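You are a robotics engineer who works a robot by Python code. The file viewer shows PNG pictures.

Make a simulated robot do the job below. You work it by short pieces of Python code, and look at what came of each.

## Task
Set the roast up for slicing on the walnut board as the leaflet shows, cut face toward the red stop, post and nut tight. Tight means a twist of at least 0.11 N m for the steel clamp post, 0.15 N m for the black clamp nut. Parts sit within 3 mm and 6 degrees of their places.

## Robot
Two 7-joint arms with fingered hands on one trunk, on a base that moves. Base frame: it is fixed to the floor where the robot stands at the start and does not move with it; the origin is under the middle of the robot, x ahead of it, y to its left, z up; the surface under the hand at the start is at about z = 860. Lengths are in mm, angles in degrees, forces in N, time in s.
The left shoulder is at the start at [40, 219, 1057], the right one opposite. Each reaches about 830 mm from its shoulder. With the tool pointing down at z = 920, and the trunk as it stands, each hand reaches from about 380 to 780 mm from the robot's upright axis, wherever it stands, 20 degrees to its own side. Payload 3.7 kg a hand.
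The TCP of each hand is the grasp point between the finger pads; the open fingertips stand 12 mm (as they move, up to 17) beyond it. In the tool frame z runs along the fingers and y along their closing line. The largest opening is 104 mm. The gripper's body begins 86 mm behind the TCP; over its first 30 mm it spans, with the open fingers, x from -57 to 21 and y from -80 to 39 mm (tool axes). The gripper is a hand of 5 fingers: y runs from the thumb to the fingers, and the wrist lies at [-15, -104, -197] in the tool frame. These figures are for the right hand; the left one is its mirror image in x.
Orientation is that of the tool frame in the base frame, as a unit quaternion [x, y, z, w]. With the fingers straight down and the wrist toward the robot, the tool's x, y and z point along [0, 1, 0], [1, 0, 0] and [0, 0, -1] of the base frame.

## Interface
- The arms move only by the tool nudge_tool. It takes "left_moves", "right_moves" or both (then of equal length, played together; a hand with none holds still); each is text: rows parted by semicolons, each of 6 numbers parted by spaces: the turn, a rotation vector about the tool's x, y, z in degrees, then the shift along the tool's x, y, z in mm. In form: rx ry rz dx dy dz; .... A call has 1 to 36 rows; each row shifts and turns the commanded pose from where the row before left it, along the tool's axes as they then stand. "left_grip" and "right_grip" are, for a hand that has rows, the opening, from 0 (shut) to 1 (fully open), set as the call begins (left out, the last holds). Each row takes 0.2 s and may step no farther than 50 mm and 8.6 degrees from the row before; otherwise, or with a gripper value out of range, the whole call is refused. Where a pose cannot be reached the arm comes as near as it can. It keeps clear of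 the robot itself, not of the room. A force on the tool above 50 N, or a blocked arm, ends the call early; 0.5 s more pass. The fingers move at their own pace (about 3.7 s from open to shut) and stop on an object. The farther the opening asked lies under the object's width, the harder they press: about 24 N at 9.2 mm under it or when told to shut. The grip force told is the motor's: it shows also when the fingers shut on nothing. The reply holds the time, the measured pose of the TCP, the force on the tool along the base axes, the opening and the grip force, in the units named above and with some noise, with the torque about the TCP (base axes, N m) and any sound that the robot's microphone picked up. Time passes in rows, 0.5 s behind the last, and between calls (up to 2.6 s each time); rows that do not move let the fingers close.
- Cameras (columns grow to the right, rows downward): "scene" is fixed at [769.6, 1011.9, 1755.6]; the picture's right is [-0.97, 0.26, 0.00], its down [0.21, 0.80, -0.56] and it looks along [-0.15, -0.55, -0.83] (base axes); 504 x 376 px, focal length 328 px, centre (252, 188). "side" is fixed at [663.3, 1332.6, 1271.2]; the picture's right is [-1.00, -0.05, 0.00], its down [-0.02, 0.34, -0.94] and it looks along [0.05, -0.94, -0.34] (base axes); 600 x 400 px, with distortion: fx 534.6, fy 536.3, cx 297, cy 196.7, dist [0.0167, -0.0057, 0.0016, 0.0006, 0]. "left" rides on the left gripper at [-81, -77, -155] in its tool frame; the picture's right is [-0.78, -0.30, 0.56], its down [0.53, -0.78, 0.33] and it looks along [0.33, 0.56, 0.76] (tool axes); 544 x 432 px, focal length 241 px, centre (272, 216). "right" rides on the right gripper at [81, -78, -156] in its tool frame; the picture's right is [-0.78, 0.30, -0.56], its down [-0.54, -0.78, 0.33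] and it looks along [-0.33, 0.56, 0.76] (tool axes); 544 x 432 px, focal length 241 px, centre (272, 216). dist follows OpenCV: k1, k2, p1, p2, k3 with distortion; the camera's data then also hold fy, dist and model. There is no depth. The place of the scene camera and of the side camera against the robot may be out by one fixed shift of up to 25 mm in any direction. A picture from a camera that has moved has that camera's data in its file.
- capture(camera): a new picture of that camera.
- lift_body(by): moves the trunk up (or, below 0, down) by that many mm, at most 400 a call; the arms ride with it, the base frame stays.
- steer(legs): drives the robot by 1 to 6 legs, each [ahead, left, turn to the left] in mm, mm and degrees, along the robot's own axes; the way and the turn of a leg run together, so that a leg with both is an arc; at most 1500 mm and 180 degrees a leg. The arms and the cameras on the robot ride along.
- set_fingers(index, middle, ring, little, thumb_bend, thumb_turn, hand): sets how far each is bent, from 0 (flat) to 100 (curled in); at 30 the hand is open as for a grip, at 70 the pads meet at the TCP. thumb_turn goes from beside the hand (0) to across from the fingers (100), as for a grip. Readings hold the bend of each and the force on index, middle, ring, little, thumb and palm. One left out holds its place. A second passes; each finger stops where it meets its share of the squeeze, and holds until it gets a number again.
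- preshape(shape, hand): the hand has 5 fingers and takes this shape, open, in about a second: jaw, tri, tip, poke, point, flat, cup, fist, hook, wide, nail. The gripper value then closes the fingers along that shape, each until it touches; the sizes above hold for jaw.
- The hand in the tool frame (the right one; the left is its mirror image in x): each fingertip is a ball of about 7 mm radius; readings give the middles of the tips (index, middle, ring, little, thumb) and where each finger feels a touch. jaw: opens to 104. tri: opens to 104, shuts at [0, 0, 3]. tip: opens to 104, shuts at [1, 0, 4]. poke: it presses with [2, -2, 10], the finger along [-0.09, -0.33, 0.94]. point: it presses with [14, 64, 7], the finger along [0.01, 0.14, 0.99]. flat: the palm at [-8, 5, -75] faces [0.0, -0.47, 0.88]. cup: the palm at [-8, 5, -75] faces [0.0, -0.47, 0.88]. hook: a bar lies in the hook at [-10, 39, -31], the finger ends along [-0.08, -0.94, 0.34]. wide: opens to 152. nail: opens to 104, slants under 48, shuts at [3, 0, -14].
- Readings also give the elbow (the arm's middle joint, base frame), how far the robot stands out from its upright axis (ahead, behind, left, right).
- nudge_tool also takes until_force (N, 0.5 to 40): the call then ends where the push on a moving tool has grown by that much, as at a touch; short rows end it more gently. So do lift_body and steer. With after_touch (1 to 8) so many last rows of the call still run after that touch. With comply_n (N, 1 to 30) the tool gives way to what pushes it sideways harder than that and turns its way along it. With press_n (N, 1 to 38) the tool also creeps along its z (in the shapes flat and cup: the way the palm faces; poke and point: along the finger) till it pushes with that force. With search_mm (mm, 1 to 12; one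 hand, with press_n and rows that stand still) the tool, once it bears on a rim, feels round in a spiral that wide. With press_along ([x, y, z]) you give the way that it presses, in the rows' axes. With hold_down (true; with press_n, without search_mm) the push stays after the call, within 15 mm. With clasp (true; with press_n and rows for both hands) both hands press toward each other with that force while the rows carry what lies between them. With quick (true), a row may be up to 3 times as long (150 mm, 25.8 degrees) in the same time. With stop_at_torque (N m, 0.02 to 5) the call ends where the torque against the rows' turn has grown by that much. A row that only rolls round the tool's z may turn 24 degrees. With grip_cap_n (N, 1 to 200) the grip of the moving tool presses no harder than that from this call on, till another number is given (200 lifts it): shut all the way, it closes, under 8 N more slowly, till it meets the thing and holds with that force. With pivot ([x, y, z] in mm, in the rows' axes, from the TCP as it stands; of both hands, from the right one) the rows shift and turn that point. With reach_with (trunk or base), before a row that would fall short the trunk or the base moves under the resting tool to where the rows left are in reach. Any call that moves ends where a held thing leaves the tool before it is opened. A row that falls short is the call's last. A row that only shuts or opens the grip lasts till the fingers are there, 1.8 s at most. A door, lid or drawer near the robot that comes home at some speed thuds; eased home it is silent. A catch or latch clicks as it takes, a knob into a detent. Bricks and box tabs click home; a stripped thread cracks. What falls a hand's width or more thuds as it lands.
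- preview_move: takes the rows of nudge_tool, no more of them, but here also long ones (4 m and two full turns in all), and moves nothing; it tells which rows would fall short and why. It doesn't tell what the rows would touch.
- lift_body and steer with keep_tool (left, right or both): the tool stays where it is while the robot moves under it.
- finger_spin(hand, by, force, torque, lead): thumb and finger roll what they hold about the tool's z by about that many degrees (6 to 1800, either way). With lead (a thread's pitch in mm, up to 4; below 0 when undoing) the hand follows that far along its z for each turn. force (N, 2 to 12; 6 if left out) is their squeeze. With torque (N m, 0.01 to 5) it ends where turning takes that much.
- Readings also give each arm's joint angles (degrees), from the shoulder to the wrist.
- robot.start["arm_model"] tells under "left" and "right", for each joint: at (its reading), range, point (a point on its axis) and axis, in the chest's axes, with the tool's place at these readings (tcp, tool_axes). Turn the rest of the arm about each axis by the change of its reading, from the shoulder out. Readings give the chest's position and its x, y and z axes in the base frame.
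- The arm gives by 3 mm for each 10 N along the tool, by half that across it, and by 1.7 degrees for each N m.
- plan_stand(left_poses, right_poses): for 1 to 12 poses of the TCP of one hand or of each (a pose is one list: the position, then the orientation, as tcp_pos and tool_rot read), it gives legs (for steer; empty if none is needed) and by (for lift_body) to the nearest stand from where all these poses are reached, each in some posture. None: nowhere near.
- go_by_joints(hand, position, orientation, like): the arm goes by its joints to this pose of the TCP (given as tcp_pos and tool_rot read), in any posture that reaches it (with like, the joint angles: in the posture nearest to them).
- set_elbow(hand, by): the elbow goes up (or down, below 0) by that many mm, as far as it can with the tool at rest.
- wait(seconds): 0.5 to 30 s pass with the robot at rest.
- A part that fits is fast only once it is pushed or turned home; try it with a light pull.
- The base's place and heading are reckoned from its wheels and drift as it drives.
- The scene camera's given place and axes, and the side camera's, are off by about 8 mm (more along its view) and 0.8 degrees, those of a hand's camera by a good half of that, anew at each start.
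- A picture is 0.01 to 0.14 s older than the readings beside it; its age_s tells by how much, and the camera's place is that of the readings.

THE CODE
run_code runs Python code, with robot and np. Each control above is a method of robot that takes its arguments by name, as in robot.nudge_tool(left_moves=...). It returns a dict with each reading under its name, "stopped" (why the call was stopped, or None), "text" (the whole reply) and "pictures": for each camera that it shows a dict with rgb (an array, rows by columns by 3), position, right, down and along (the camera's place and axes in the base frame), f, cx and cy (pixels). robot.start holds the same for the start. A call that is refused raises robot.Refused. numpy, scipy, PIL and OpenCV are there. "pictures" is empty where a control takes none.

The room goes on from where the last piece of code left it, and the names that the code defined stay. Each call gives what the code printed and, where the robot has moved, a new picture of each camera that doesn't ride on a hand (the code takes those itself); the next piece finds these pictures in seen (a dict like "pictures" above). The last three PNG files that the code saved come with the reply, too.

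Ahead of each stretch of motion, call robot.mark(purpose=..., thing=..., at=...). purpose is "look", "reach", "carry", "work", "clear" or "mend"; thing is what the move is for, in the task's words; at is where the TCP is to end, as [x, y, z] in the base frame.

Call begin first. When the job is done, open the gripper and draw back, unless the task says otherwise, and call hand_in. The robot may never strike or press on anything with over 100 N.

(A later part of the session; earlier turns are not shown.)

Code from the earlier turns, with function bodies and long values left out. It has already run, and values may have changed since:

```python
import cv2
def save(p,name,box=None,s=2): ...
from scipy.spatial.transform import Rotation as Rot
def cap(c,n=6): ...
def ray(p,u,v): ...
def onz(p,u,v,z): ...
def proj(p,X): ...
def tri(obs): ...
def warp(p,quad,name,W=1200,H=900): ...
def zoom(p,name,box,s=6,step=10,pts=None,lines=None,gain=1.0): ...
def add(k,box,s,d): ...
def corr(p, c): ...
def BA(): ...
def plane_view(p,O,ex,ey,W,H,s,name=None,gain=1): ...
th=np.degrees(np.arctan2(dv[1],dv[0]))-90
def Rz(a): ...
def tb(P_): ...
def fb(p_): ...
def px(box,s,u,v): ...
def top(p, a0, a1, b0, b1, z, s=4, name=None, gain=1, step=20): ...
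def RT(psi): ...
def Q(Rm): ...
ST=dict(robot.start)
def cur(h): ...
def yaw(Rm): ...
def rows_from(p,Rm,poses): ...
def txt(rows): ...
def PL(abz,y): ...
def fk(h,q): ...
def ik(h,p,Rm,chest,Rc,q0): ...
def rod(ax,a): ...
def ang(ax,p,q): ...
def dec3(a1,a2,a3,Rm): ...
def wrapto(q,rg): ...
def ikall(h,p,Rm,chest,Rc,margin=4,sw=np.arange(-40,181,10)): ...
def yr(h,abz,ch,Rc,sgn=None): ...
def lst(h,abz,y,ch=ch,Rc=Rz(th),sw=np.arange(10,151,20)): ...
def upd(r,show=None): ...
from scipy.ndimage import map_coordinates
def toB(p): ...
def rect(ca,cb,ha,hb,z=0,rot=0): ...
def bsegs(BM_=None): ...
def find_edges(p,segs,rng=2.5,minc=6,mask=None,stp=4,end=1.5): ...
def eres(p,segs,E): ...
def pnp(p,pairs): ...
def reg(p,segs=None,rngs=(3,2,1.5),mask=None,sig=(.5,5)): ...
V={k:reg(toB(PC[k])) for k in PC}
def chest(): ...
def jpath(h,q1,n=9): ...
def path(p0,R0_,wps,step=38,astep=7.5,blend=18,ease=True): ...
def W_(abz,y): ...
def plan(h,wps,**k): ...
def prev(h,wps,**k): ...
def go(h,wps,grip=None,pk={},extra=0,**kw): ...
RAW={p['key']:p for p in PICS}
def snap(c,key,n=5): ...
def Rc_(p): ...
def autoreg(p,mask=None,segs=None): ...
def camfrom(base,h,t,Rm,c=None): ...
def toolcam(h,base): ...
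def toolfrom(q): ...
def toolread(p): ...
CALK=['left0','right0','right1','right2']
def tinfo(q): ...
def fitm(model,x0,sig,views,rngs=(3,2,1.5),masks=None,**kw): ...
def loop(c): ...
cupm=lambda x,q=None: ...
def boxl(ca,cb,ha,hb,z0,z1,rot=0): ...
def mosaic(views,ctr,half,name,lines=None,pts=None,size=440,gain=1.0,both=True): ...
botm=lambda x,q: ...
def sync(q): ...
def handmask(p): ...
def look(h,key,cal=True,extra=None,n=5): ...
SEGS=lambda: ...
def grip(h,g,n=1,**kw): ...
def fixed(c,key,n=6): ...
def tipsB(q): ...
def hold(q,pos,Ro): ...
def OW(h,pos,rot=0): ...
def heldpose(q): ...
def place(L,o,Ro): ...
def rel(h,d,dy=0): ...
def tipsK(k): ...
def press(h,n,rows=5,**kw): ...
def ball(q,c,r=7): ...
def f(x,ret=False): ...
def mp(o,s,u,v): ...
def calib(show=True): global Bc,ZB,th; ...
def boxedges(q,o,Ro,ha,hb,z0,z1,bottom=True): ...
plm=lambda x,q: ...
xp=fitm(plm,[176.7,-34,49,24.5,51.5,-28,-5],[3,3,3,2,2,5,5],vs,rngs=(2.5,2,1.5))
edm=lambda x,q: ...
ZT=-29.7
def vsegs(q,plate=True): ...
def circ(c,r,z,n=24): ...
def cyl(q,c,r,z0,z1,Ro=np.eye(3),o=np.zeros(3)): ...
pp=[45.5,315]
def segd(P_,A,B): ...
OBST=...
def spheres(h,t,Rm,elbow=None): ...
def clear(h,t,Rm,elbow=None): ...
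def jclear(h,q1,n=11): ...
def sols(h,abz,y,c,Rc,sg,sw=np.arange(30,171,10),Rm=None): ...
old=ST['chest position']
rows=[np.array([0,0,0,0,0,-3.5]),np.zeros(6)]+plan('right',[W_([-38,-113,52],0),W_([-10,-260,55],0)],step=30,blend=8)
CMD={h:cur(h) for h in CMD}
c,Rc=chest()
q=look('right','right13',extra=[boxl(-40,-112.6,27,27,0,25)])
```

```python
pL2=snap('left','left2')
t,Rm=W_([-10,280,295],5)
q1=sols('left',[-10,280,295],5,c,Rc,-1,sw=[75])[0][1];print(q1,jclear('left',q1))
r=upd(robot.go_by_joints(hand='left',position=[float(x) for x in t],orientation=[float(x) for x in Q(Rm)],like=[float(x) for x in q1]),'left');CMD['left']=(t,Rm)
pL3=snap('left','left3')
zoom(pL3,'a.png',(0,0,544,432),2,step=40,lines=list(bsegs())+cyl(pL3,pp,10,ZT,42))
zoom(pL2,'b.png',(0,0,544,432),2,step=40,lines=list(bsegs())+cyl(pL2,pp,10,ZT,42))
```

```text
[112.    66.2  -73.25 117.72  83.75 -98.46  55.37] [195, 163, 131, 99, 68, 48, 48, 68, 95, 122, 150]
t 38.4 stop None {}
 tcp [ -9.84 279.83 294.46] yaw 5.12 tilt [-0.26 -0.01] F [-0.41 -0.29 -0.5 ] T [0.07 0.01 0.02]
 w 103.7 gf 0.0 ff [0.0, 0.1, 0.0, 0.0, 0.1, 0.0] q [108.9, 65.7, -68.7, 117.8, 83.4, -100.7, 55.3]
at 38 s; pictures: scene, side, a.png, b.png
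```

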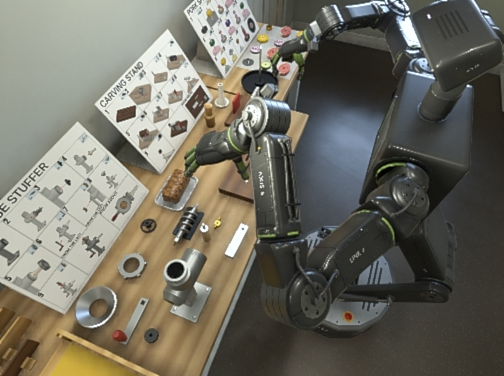

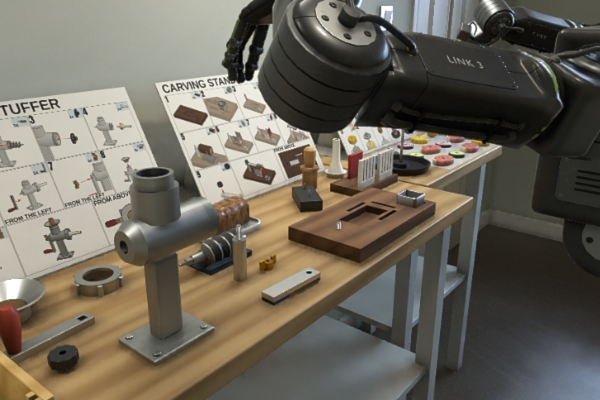

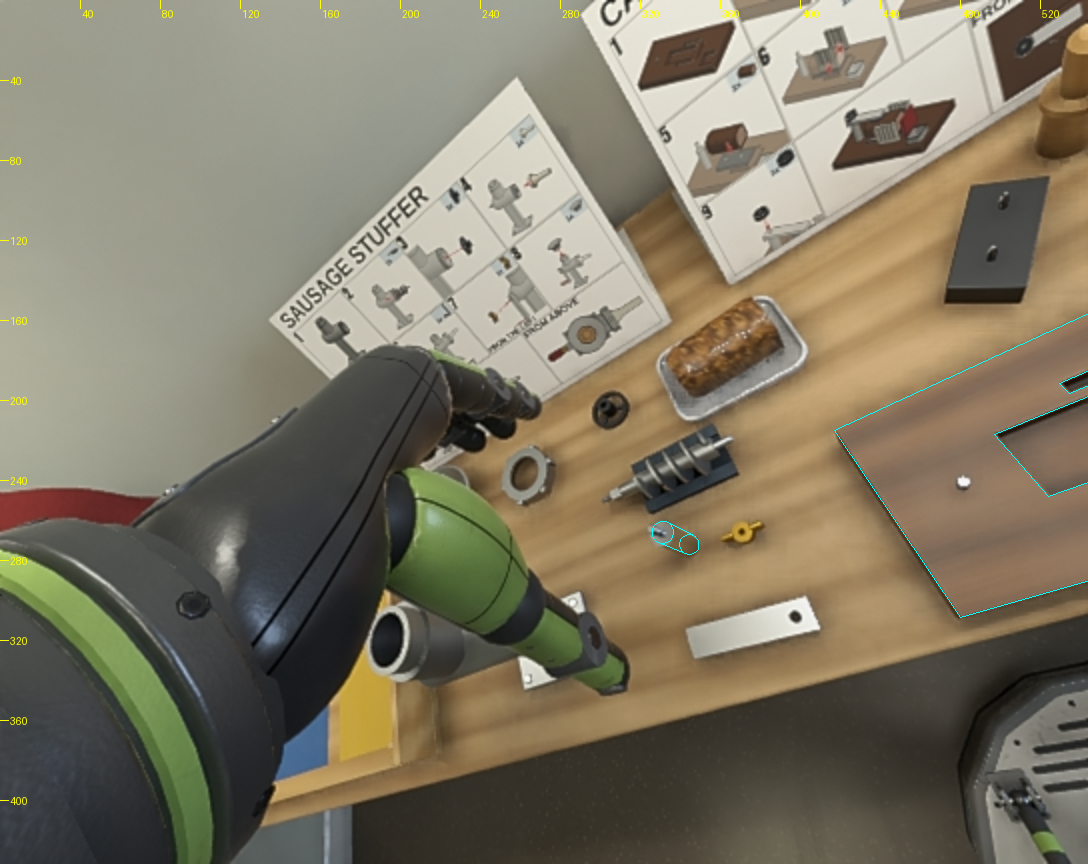

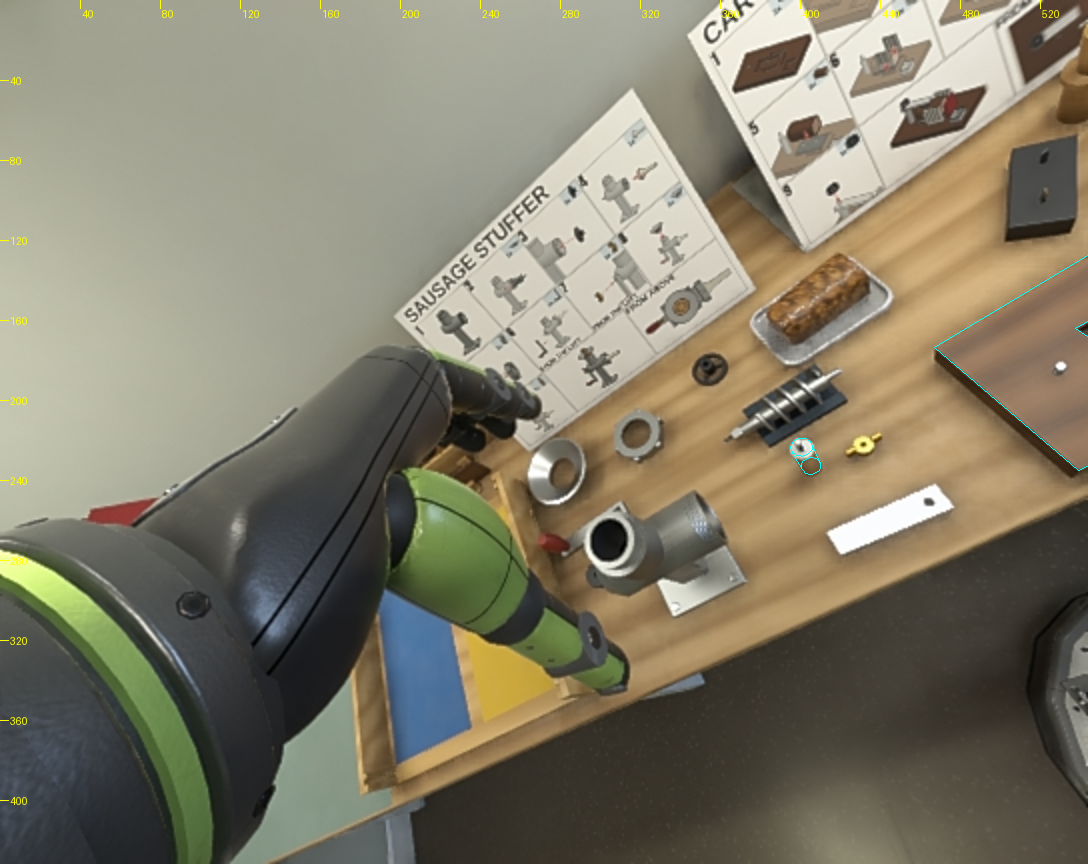

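```python
def find_edges(p,segs,rng=2.5,minc=6,mask=None,stp=4,end=1.5):
    im=p['rgb'];Hh,Ww=im.shape[:2];out=[]
    isb=len(segs)>=24 and np.allclose(segs[0],[[80,150,0],[80,-150,0]],atol=1)
    for i,(A,B) in enumerate(segs):
        pol=0
        if isb and i<24:
            nw=np.array([(1,0,0),(0,-1,0),(-1,0,0),(0,1,0)][i%4])*(1 if i<4 else -1)
            if (p['position']-A)@nw>8: pol=1
        da,db=(A-p['position'])@p['along'],(B-p['position'])@p['along']
        if max(da,db)<45: continue
        if da<40: A=A+(B-A)*(40-da)/(db-da)
        elif db<40: B=B+(A-B)*(40-db)/(da-db)
        a,b=proj(p,A),proj(p,B);L=np.linalg.norm(b-a)
        if L<2*end+1: continue
        t=(b-a)/L;n=np.array([-t[1],t[0]]);N=max(1,int((L-2*end)/stp));w=(L-2*end)/N
        if pol: pol=np.sign((proj(p,(A+B)/2+nw)-proj(p,(A+B)/2))@n)
        ds=np.arange(-rng-1,rng+1.01,0.125)
        for j in range(N):
            c=a+t*(end+w*(j+.5))
            if not(5<c[0]<Ww-5 and 5<c[1]<Hh-5): continue
            if mask is not None and mask[int(c[1]),int(c[0])]: continue
            g=c+ds[:,None,None]*n+np.linspace(-w/2,w/2,5)[None,:,None]*t-0.5
            pr=np.stack([map_coordinates(im[...,k],[g[...,1],g[...,0]],order=1,mode='nearest').mean(1) for k in range(3)],1)
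            df=pr[8:]-pr[:-8];gr=np.linalg.norm(df,axis=1);d2=ds[4:-4]
            if pol: gr=gr*(df.sum(1)*pol<0)
            gs=np.convolve(gr,np.hanning(11)[1:-1]/5,'valid');d3=d2[4:-4]
            k=np.argmax(gs)
            if k==0 or k==len(gs)-1 or gs[k]<minc: continue
            off=d3[k]+0.125*0.5*(gs[k-1]-gs[k+1])/(gs[k-1]-2*gs[k]+gs[k+1]-1e-9)
            out.append((i,*(c+off*n),min(1,gs[k]/25)))
    return np.array(out).reshape(-1,4)
def eres(p,segs,E):
    if len(E)==0: return np.zeros(0)
    i=E[:,0].astype(int)
    if 'dist' in p:
        a=proj(p,segs[i,0]);b=proj(p,segs[i,1]);t=b-a;t/=np.linalg.norm(t,axis=1)[:,None]
        return ((E[:,1]-a[:,0])*-t[:,1]+(E[:,2]-a[:,1])*t[:,0])*E[:,3]
    n=np.cross(segs[i,0]-p['position'],segs[i,1]-p['position'])@Rc_(p)
    return (n[:,0]*(E[:,1]-p['cx'])+n[:,1]*(E[:,2]-p['cy'])+n[:,2]*p['f'])/np.hypot(n[:,0],n[:,1])*E[:,3]
OCC=[boxl(-40.4,-112.3,27,27,0,21)]
def mkmask(p,extra=()):
    mm=handmask(p).astype(np.uint8)
    for pts in list(extra)+OCC:
        P_=np.concatenate(pts)
        if ((P_-p['position'])@p['along']).min()>15: cv2.fillConvexPoly(mm,cv2.convexHull(proj(p,P_).astype(np.int32)),1)
    return mm>0
def regp(key,extra=(),guess=None):
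    h=RAW[key]['cam'];t2,R2=toolread(RAW[key])
    p=camfrom(RAW[key],h,tb(t2 if guess is None else (guess+t2)/2),Rz(th).T@R2);m=mkmask(p,extra);p['mask']=m;sg=SEGS()
    q=reg(p,sg,rngs=(6,4,3,2,1.5),mask=m,sig=(.15,1.5));q['segs']=sg;V[key]=q;print(key,q['info']);tinfo(q);print('   read',tb(t2),'%.2f'%(yaw(R2)-th),np.degrees((Rz(th).T@R2)[:2,2]))
    return q
def look(h,key,cal=True,extra=(),n=5):
    snap(h,key,n);q=regp(key,extra)
    if cal: CALK.append(key)
    return q
SEGS=lambda:np.concatenate([bsegs(),loop(rect(xp[0],xp[1],xp[3],xp[4],xp[6],xp[2]))])
for k in('left1','left2','left3'): regp(k);CALK.append(k)
regp('right13')
calib()
upd(robot.preshape(shape='tip',hand='left'),'left');print(ST['left_fingertips'])
sync(V['left3'])
go('left',[W_([42,305,150],8),W_([45.3,315,85],8)],grip=0.42,pk=dict(step=32))
print(ST['left_fingertips'])
q=look('left','left4')
zoom(q,'a.png',(0,0,544,432),2,step=40,lines=list(bsegs())+cyl(q,pp,10,ZT,42))
mosaic([q,fixed('side','side14'),fixed('scene','scene14')],[*pp,55],70,'b.png',lambda q:cyl(q,pp,10,ZT,42)+[ball(q,tipsB(V['left4'])[i]) for i in(0,4)],gain=1.2)
```

```text
left1 n 60 med 0.10 c [ 0.01  0.38  0.43 -5.49 -3.06  0.64]
vis tool [-56.39 433.34 304.31] yaw -1.98 tilt [-0.43 -0.16]
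   read [-60.47 431.47 301.28] -1.52 [-0.08 -0.12]
left2 n 74 med 0.07 c [ 0.12 -0.06 -0.07 -0.27  0.65 -0.2 ]
vis tool [-60.9  430.77 421.3 ] yaw -1.39 tilt [ 0.05 -0.11]
   read [-60.8  430.37 421.05] -1.39 [-0.09 -0.08]
left3 n 138 med 0.08 c [-0.03  0.01  0.01 -0.66 -0.5  -0.21]
vis tool [ -9.54 280.41 296.39] yaw 5.08 tilt [-0.23 -0.02]
   read [ -9.91 280.18 295.72] 5.08 [-0.2  -0.03]
right13 n 231 med 0.10 c [-0.08 -0.15 -0.02  0.88 -0.51  1.07]
vis tool [  -9.29 -260.6   172.64] yaw 0.03 tilt [-0.72  0.16]
   read [ -10.14 -260.1   173.13] 0.01 [-0.57  0.07]
L [ 0.23 -0.34  0.31 -2.09 -0.07 -9.53] R [-0.2   0.26 -0.4   1.57 -1.71 -7.71] z 888.29 {0: array([561.96, 330.22, -35.59]), 1: array([565.89, 332.03, -34.96])}
sd [0.17 0.16 0.15 1.29 1.16 1.06 0.1  0.1  0.13 0.73 0.71 0.65 0.75 1.31 1.12 0.2  0.76 0.71 0.15]
left0 [ 0.26  0.3  -0.39  0.08  0.17  1.17]
right0 [ 0.01 -0.51 -0.18  0.12  0.72  0.27]
right1 [-0.73  0.6  -0.03 -0.91  0.53 -0.1 ]
right2 [ 0.55 -0.38  0.39 -0.48  0.22 -0.35]
right3 [ 0.86 -0.07 -0.31  0.32 -0.64 -0.33]
right4 [-0.4   0.22 -0.1   0.18 -0.26  0.02]
right5 [-0.38  0.34  0.03  0.39 -0.18 -0.12]
right6 [ 0.38 -0.2   0.61  0.44 -0.35  0.22]
right13 [ 0.07 -0.06  0.17 -0.13  0.53 -0.61]
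left1 [-1.05  0.12 -1.17 -0.06  0.61 -0.01]
left2 [-0.03  0.22  0.37  0.16 -0.14  0.02]
left3 [0.59 0.01 0.37 0.12 0.1  0.08]
right[ 0. 20.  4.] [ 0.23 -0.19 -0.33]
right[  0. -20.   4.] [ 0.2  -0.23 -0.37]
left[ 0. 20.  4.] [ 0.43 -0.14  0.67]
left[  0. -20.   4.] [ 0.4  -0.23  0.52]
t 39.3 stop None {}
 tcp [ -9.16 279.58 294.51] yaw 5.06 tilt [-0.26 -0.01] F [-0.66 -0.1   0.6 ] T [0.02 0.01 0.03]
 w 103.3 gf 0.0 ff [0.0, 0.0, 0.1, 0.0, 0.0, 0.0] q [108.9, 65.6, -68.7, 117.8, 83.3, -100.7, 55.4]
[[-0.6, 57.5, 3.0], [9.2, -4.0, -46.1], [25.0, -7.3, -52.2], [36.6, -8.5, -56.1], [0.5, -59.3, 2.5]]
t 41.6 stop None {"left joints allow a turn about the tool's z of": [210.0, -120.0]}
 tcp [ 46.62 315.16  85.41] yaw 7.73 tilt [0.3  0.12] F [-1.02 -0.47  0.3 ] T [0.   0.01 0.03]
 w 43.4 gf 0.1 ff [0.0, 0.1, 0.1, 0.0, 0.0, 0.1] q [82.9, 72.9, -83.1, 119.0, 56.4, -70.7, 60.5]
 rows 9 meas-cmd [1.32 0.16 0.41] [ 0.12 -0.3  -0.27]
[[-1.5, 28.4, 3.8], [8.6, -4.1, -46.5], [25.9, -7.0, -56.2], [35.4, -7.6, -61.7], [-0.5, -29.9, 2.5]]
left4 n 42 med 0.04 c [-0.05  0.03 -0.01  1.94  0.23 -0.7 ]
vis tool [ 45.98 314.17  84.96] yaw 7.79 tilt [0.25 0.07]
   read [ 47.07 315.96  85.71] 7.77 [0.29 0.1 ]
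at 42 s; pictures: scene, side, a.png, b.png
```

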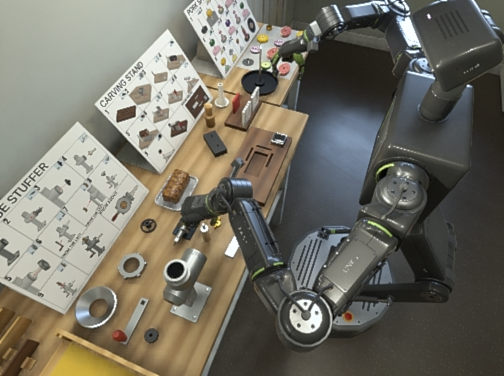

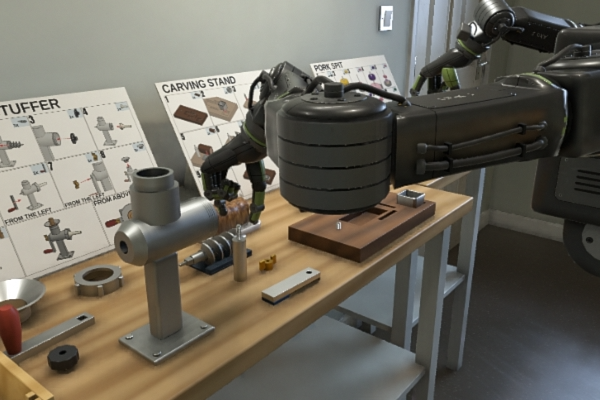

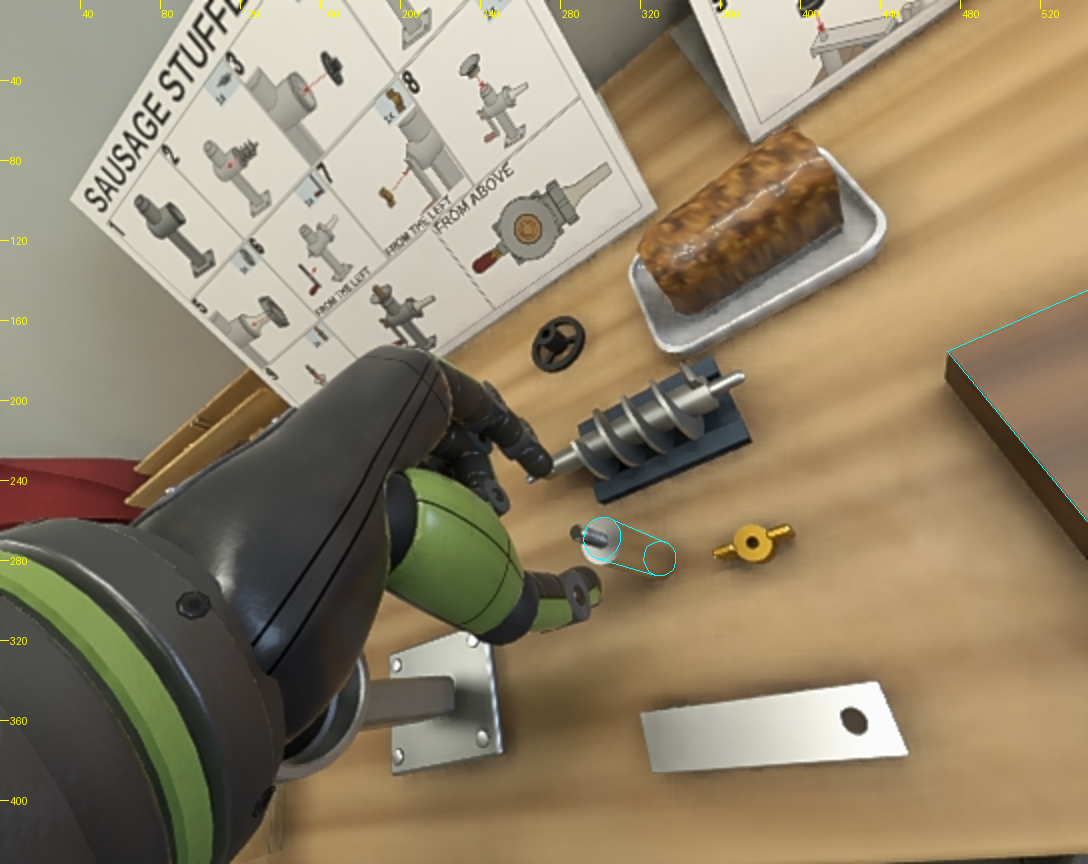

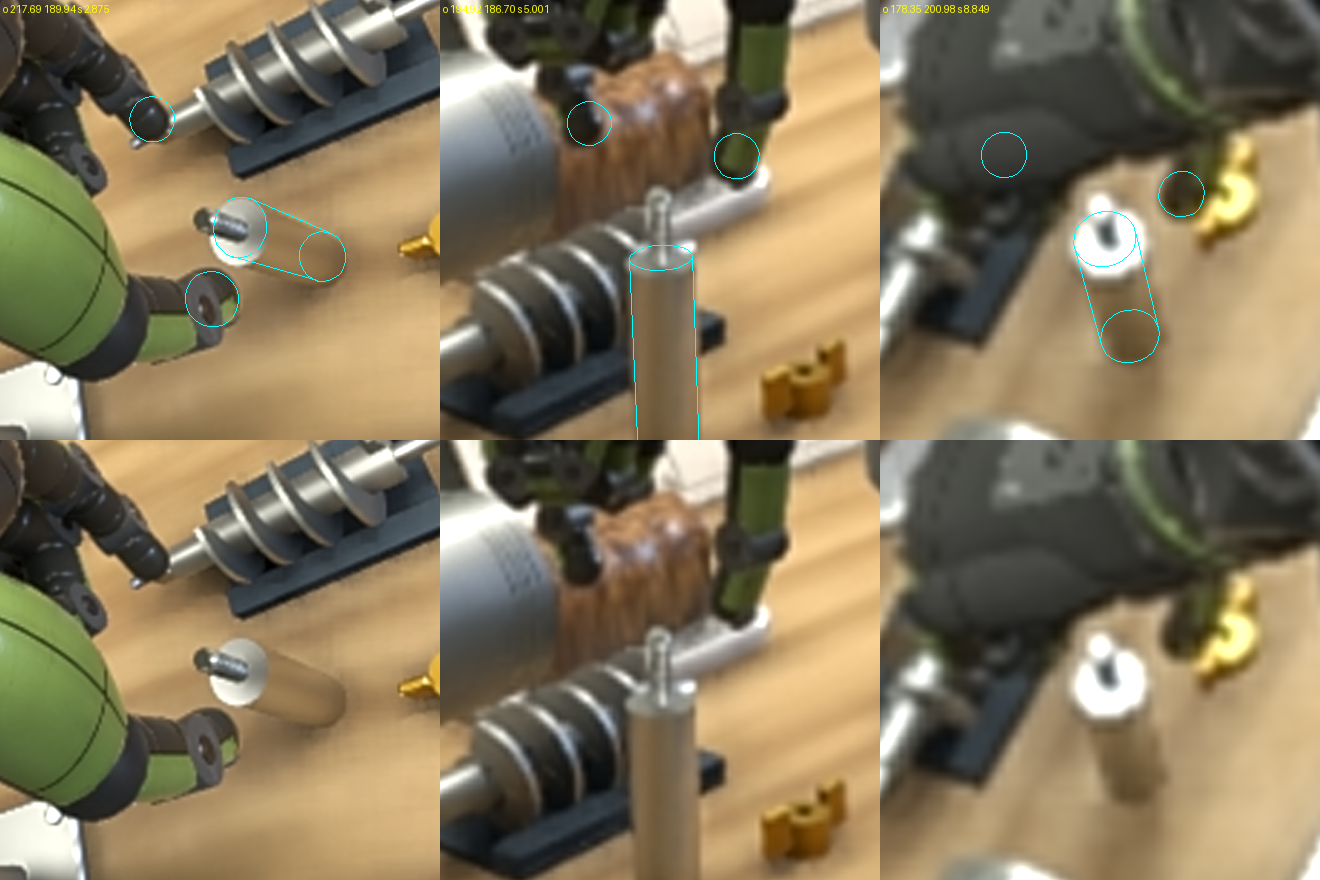

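```python
cm=lambda x,q:loop(circ(x[:2],x[3],x[2],12))
for k in ['left1','left2','left3','left4']:
    qq=dict(V[k],mask=None);xq=fitm(cm,[44.3,315.3,42,11],[3,3,.01,.5],[qq],rngs=(2,1.5,1),end=0.3,stp=3)
sync(q);pp=xq[:2]
go('left',[W_([pp[0]+0.5,pp[1]+0.5,60],8),W_([pp[0]+0.5,pp[1]+0.5,35],8)],pk=dict(step=18,blend=4))
q=look('left','left5',cal=False)
xq=fitm(cm,[*pp,42,11],[3,3,.01,.5],[dict(q,mask=None)],rngs=(3,1.5,1),end=0.3,stp=3)
mosaic([q,fixed('side','side15')],[*pp,25],60,'b.png',lambda q:cyl(q,xq[:2],11,ZT,42)+[ball(q,tipsB(V['left5'])[i]) for i in(0,4)],gain=1.2,size=600)
```

```text
fit [ 46.26 316.93  42.    11.49] n [11] med 0.07
fit [ 43.87 316.03  42.    11.53] n [12] med 0.05
fit [ 43.92 316.13  42.    11.22] n [10] med 0.06
fit [ 44.13 315.67  42.    11.21] n [12] med 0.07
t 42.9 stop None {"left joints allow a turn about the tool's z of": [210.0, -120.0]}
 tcp [ 44.18 316.03  34.91] yaw 8.05 tilt [0. 0.] F [-0.43 -0.43  0.9 ] T [ 0.02 -0.01  0.01]
 w 43.4 gf 0.0 ff [0.0, 0.2, 0.1, 0.0, 0.1, 0.0] q [76.5, 72.5, -85.6, 118.1, 49.3, -65.3, 64.4]
 rows 4 meas-cmd [-0.44 -0.15 -0.09] [0.   0.   0.05]
left5 n 38 med 0.09 c [ 0.01  0.03  0.03  0.63  0.33 -0.39]
vis tool [ 43.92 315.73  35.02] yaw 8.04 tilt [-0.03 -0.05]
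   read [ 44.51 316.32  35.22] 8.07 [-0.01 -0.04]
fit [ 44.24 315.32  42.    11.05] n [17] med 0.08
at 43 s; pictures: scene, side, b.png
```

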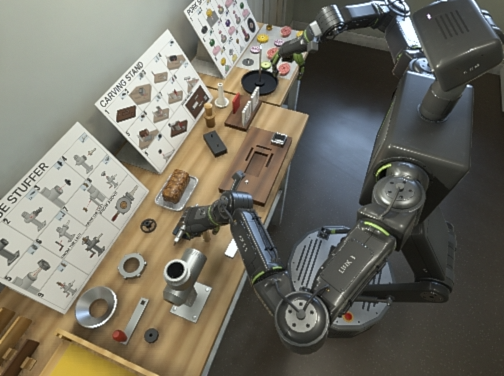

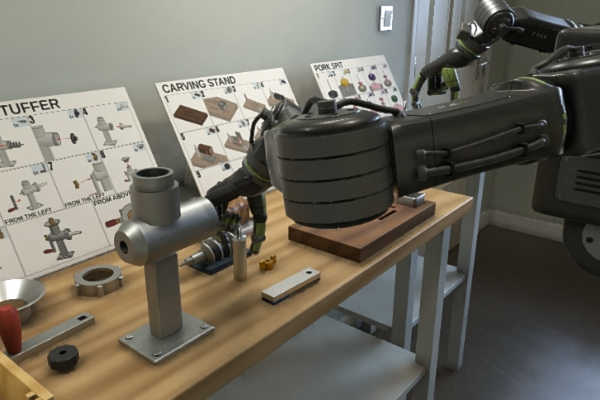

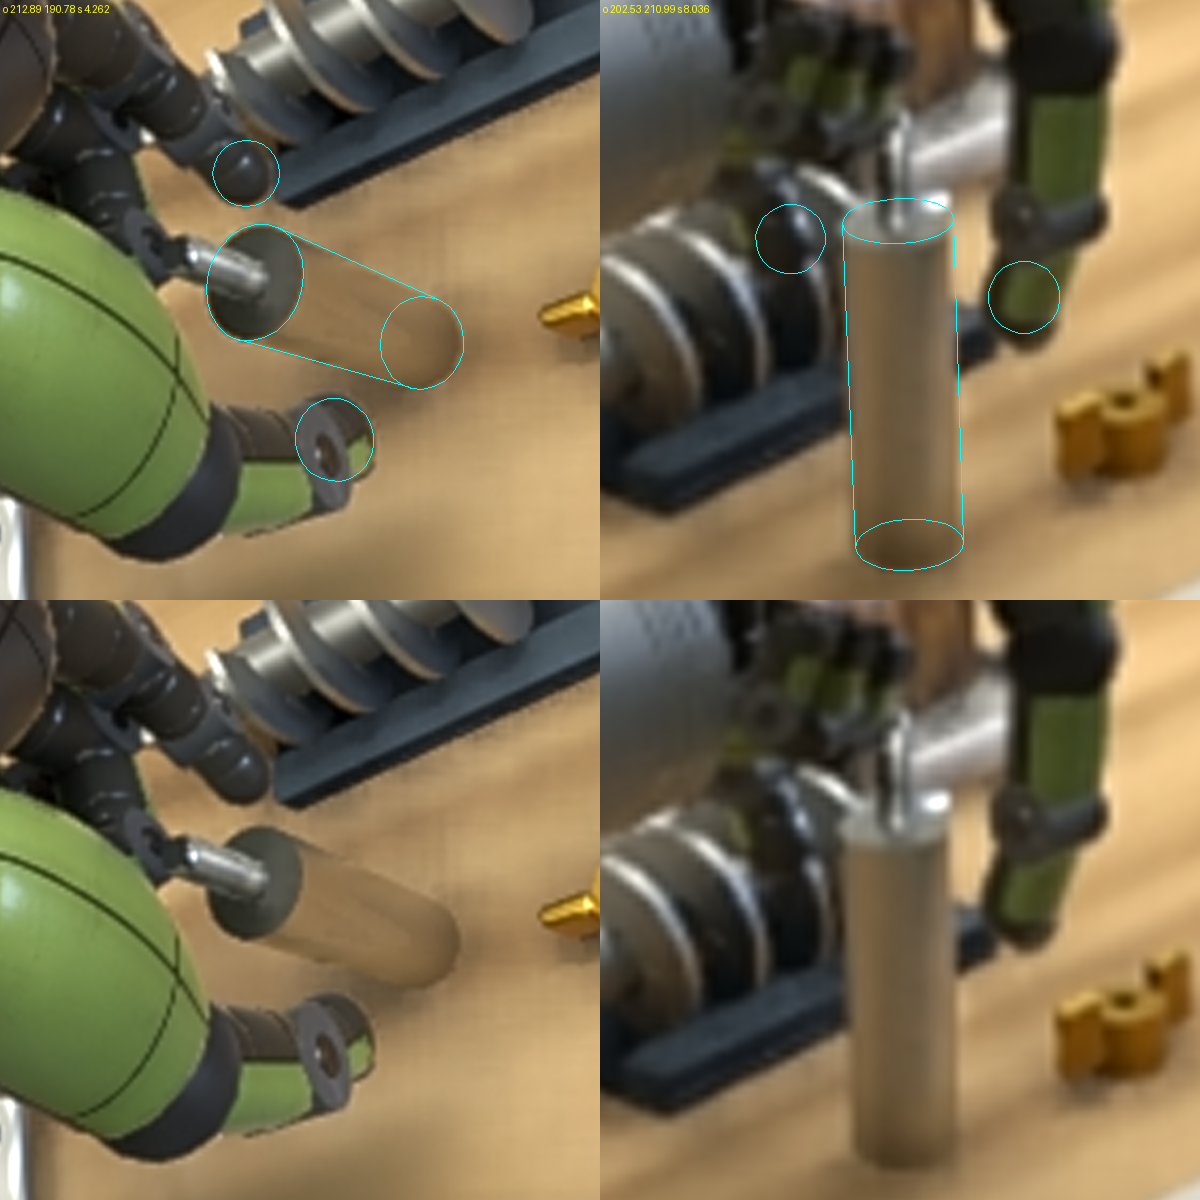

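```python
grip('left',0.05,grip_cap_n=10)
q=look('left','left6',cal=False)
mosaic([q,fixed('side','side16')],[*pp,25],60,'b.png',lambda q:cyl(q,xq[:2],11,ZT,42)+cyl(q,xq[:2],4,42,64),gain=1.2,size=600)
```

```text
t 44.2 stop None {'left_mean force': [-0.05, 0.19, 0.26], 'left_touch': [[-0.8, 10.2, 3.7], None, None, None, [-1.2, -12.3, 2.9]], 'right_mean force': [-0.04, 0.15, -0.13], "left joints allow a turn about the tool's z of": [210.0, -120.0]}
 tcp [ 44.43 316.2   34.41] yaw 8.05 tilt [0. 0.] F [-0.05  0.94 -1.  ] T [ 0.01 -0.07 -0.01]
 w 17.8 gf 9.9 ff [8.6, 0.0, 0.0, 0.0, 8.0, 0.0] q [76.4, 72.5, -85.6, 118.1, 49.2, -65.3, 64.5]
 tips [[-0.5, 15.1, 4.6], [8.5, -3.7, -52.2], [25.4, -7.5, -61.1], [36.1, -7.4, -66.8], [0.3, -16.5, 3.3]]
left6 n 37 med 0.10 c [-0.01  0.02  0.02  0.66  0.29 -0.42]
vis tool [ 44.06 315.9   34.54] yaw 8.06 tilt [-0.03 -0.04]
   read [ 44.7  316.52  34.73] 8.08 [ 0.   -0.04]
at 44 s; pictures: scene, side, b.png
```

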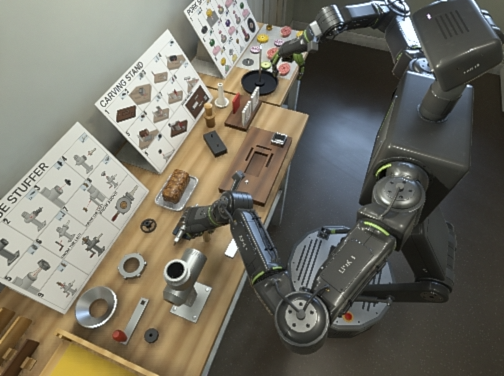

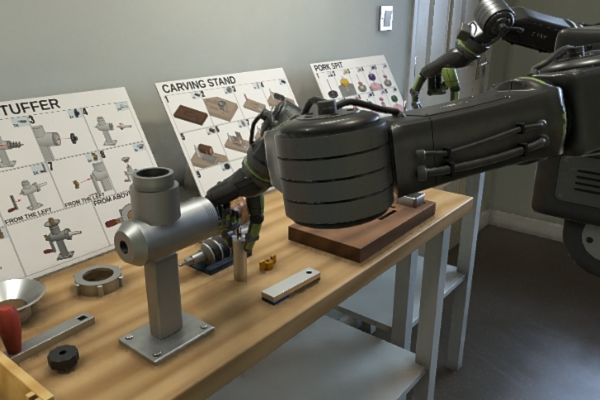

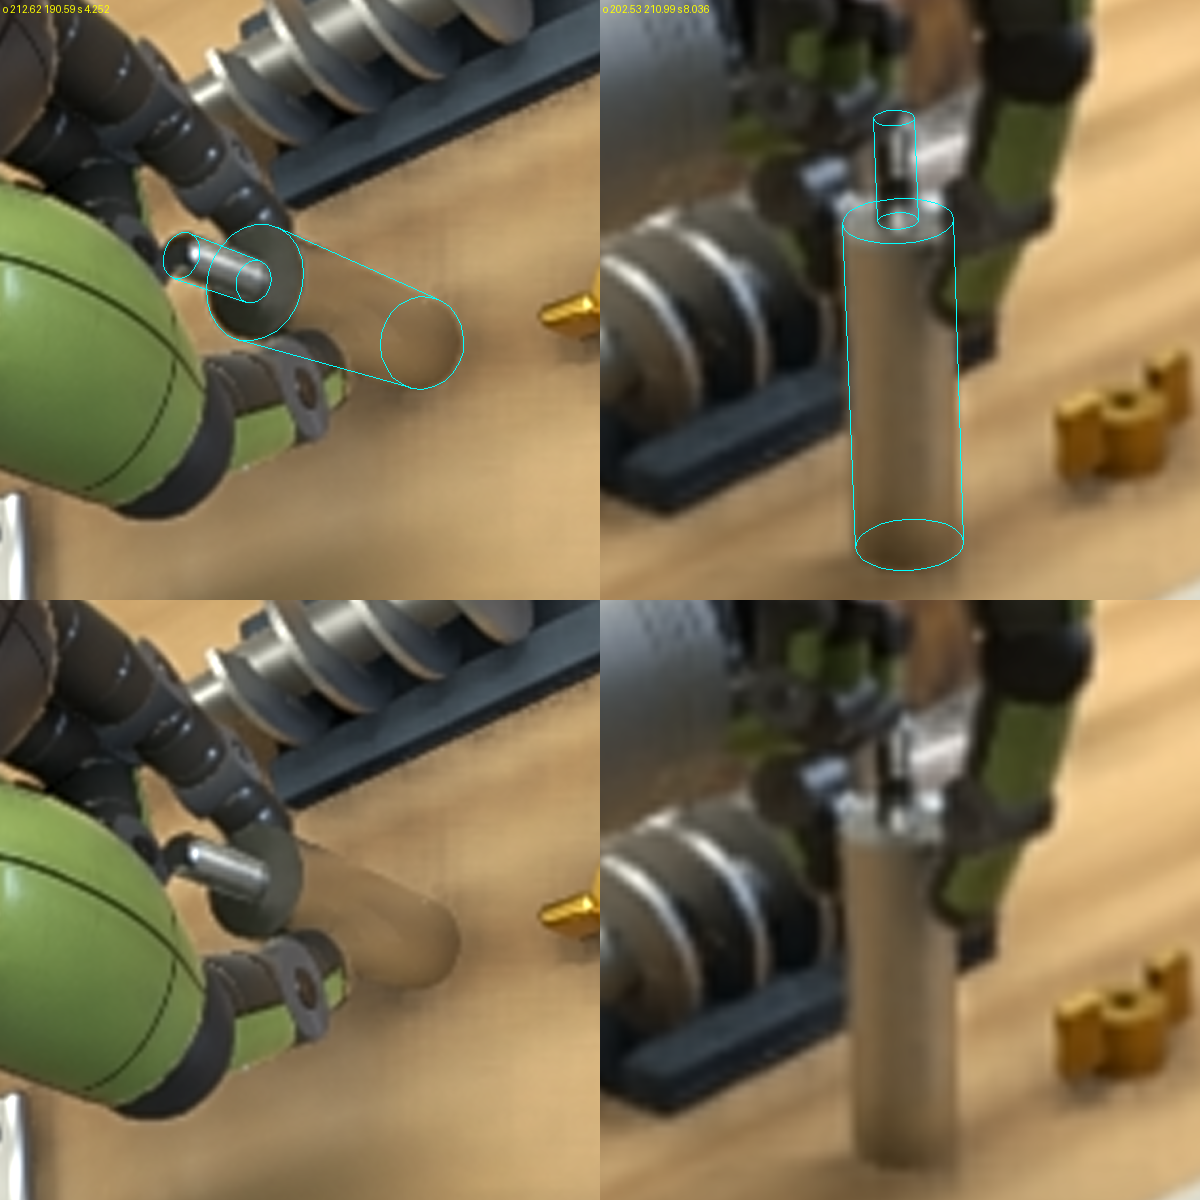

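```python
hold(q,[*xq[:2],ZT],Rz(8));sync(q)
robot.mark(purpose='carry',thing='steel clamp post',at=list(OW('left',[0,100,10],8)[0]))
w=[OW('left',[44,312,22],8),OW('left',[30,240,36],8),OW('left',[0,104,36],8),OW('left',[0,100,17],8)]
go('left',w,pk=dict(step=28,blend=10),extra=1)
q=look('left','left7',extra=[boxl(0,100,16,16,10,110)])
o,Ro=heldpose(q)
POST=lambda q,o,Ro:cyl(q,[0,0],11,0,71.7,Ro,o)+cyl(q,[0,0],4,71.7,93.7,Ro,o)
mosaic([q,fixed('side','side17'),fixed('scene','scene17')],[0,100,50],62,'b.png',lambda q:POST(q,o,Ro)+cyl(q,[0,100],4,0,13),gain=1.3,size=520)
```

```text
held [-0.55  0.13 64.24]
t 47.6 stop None {'left_touch': [[-1.2, 10.2, 3.5], None, None, None, [-2.0, -11.0, 3.2]], "left joints allow a turn about the tool's z of": [250.0, -80.0]}
 tcp [  1.5  100.83  79.71] yaw 8.05 tilt [0. 0.] F [ 0.16  0.11 -2.4 ] T [ 0.01 -0.02 -0.02]
 w 15.6 gf 10.2 ff [9.0, 0.1, 0.0, 0.0, 8.7, 0.0] q [85.5, 37.7, -87.1, 126.4, 50.3, -96.7, 95.1]
 rows 13 meas-cmd [ 1.67  0.25 -1.53] [ 0.04 -0.03 -0.01]
left7 n 411 med 0.10 c [-0.13 -0.37  0.03  2.48 -0.56 -1.3 ]
vis tool [ 0.47 99.89 80.93] yaw 8.25 tilt [0.03 0.38]
   read [  1.27 101.46  80.53] 8.09 [-0.01  0.03]
held obj at [ 0.72 99.78 16.68] rot [ 0.41 -0.12  8.19]
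at 48 s; pictures: scene, side, b.png
```

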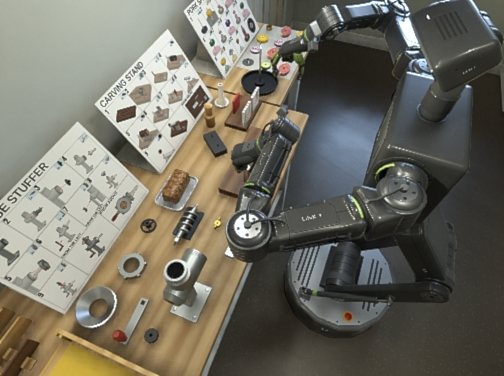

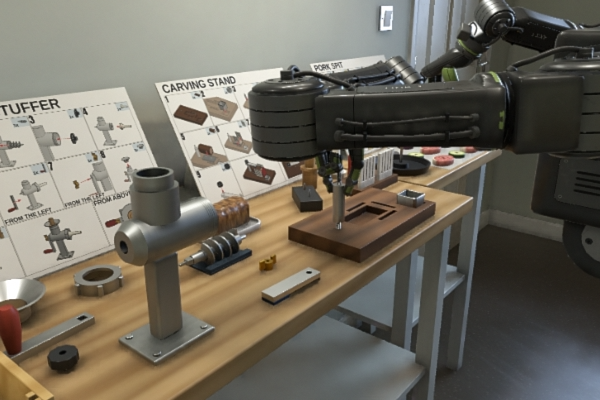

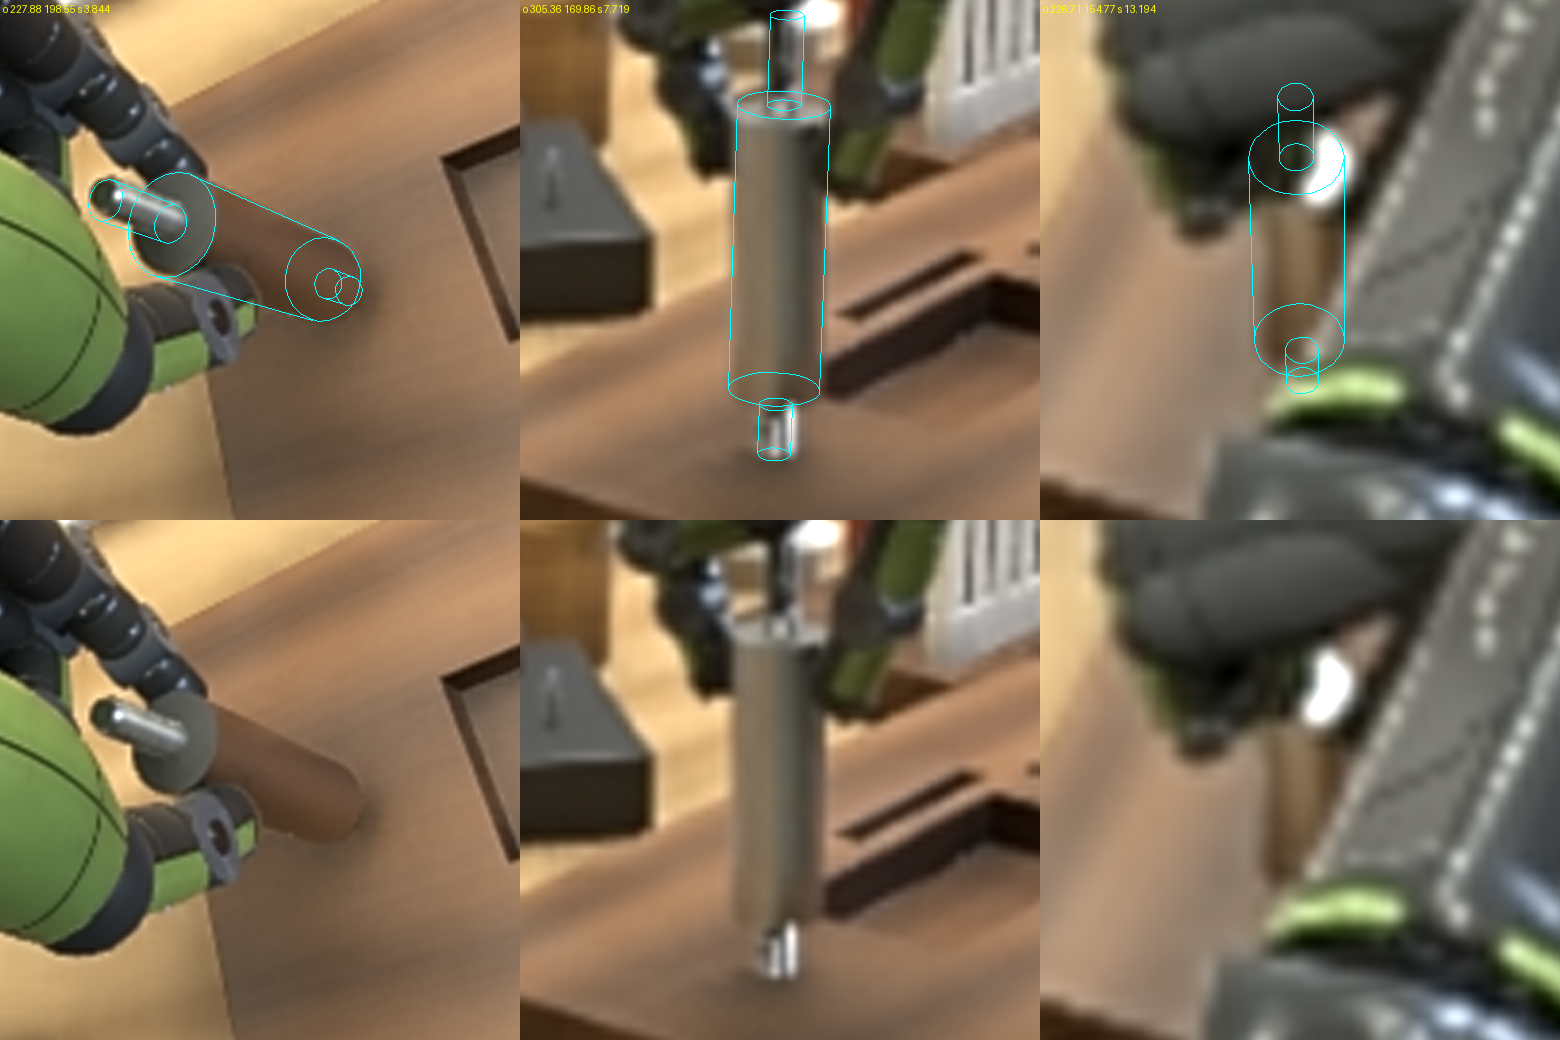

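```python
for k in ['right1','left3','left2']:
    fitm(lambda x,q:loop(circ(x[:2],x[3],x[2],6)),[0,100,13,4.2],[3,3,.01,.5],[dict(V[k],mask=None)],rngs=(1.5,1),end=0.2,stp=3)
def Rxy(ax,ay): return Rot.from_euler('xy',[ax,ay],degrees=True).as_matrix()
def postm(x,q):
    Ro=Rxy(x[3],x[4]);L=cyl(q,[0,0],x[5],0,71.7,Ro,x[:3]);S=[L[0],L[1]]
    if 'dist' not in q:
        S+=list(loop(np.array(circ([0,0],x[5]+.15,71.7,12))@Ro.T+x[:3]))
        d=q['position'][:2]-[0,100];a0=np.arctan2(d[1],d[0])
        S+=list(loop(np.array([[x[5]*np.cos(a0+u),x[5]*np.sin(a0+u),0] for u in np.linspace(-1.4,1.4,6)])@Ro.T+x[:3]))
    return np.array(S)
xo=fitm(postm,[*o,0,0,11],[2,2,.7,2,2,.2],[dict(q,mask=None),V['side17']],rngs=(2,1.5,1),end=0.3,stp=3,minc=4)
mosaic([q,V['side17']],[0,100,50],55,'b.png',lambda q:list(postm(xo,q))+cyl(q,[0,100],4,0,13),gain=1.5,size=650,both=False)
```

```text
fit [  0.08 100.69  13.     3.61] n [6] med 0.04
fit [ -0.14 100.49  13.     3.71] n [6] med 0.03
fit [ -0.17 100.28  13.     3.84] n [6] med 0.09
fit [-0.27 99.68 15.21  0.22  1.49 10.94] n [43, 21] med 0.09
at 48 s; pictures: b.png
```

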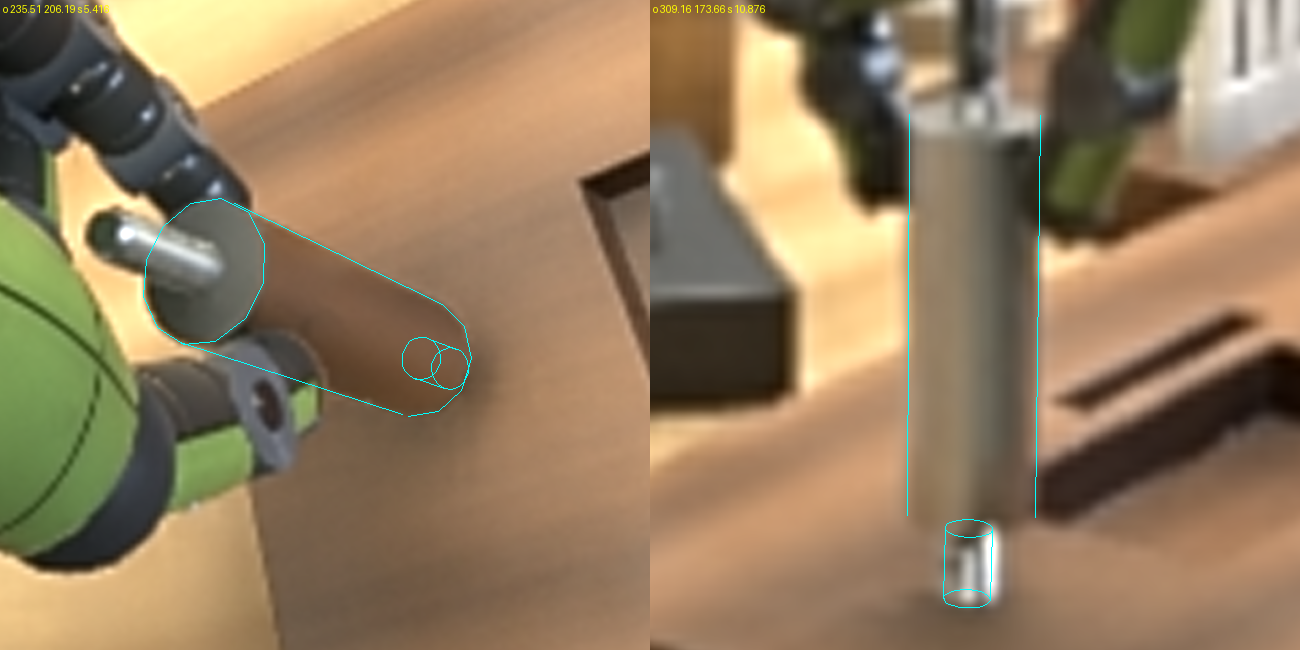

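```python
STUD=np.array([0,100.4])
hold(q,xo[:3],Rxy(xo[3],xo[4])@Rz(8));sync(q)
go('left',[OW('left',[*STUD,14.5],8),OW('left',[*STUD,3],8)],pk=dict(step=2,astep=1.5,blend=0),until_force=3)
q=look('left','left8',extra=[boxl(0,100,16,16,0,110)],cal=False)
o,Ro=heldpose(q);fixed('side','side18')
xo=fitm(postm,[*o,0,0,11],[2,2,.7,2,2,.2],[dict(q,mask=None),V['side18']],rngs=(2,1.5,1),end=0.3,stp=3,minc=4)
mosaic([q,V['side18']],[0,100,45],55,'b.png',lambda q:list(postm(xo,q))+cyl(q,STUD,4,0,13),gain=1.5,size=560)
```

```text
held [-0.52 -0.87 65.71]
t 49.7 stop None {'left_touch': [[-0.9, 10.3, 4.8], None, None, None, [-2.0, -11.4, 2.4]], "left joints allow a turn about the tool's z of": [250.0, -80.0]}
 tcp [ -0.61 101.92  68.71] yaw 8.21 tilt [ 1.44 -0.13] F [-0.43  0.79  0.2 ] T [ 0.01 -0.    0.04]
 w 15.6 gf 9.8 ff [9.3, 0.1, 0.0, 0.1, 8.9, 0.1] q [83.9, 38.1, -88.4, 127.7, 46.6, -96.2, 96.6]
 rows 9 meas-cmd [ 0.36  1.05 -0.  ] [-0.28  0.08 -0.06]
left8 n 421 med 0.10 c [-0.02 -0.3   0.02  1.87 -0.52 -1.25]
vis tool [ -1.23 100.46  69.88] yaw 8.28 tilt [1.51 0.11]
   read [ -0.82 101.82  69.26] 8.19 [ 1.41 -0.15]
held obj at [-0.28 99.94  4.17] rot [-0.04  0.02  8.02]
fit [ -0.58 100.48   3.74   0.1    0.39  10.97] n [44, 19] med 0.09
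at 50 s; pictures: scene, side, b.png
```

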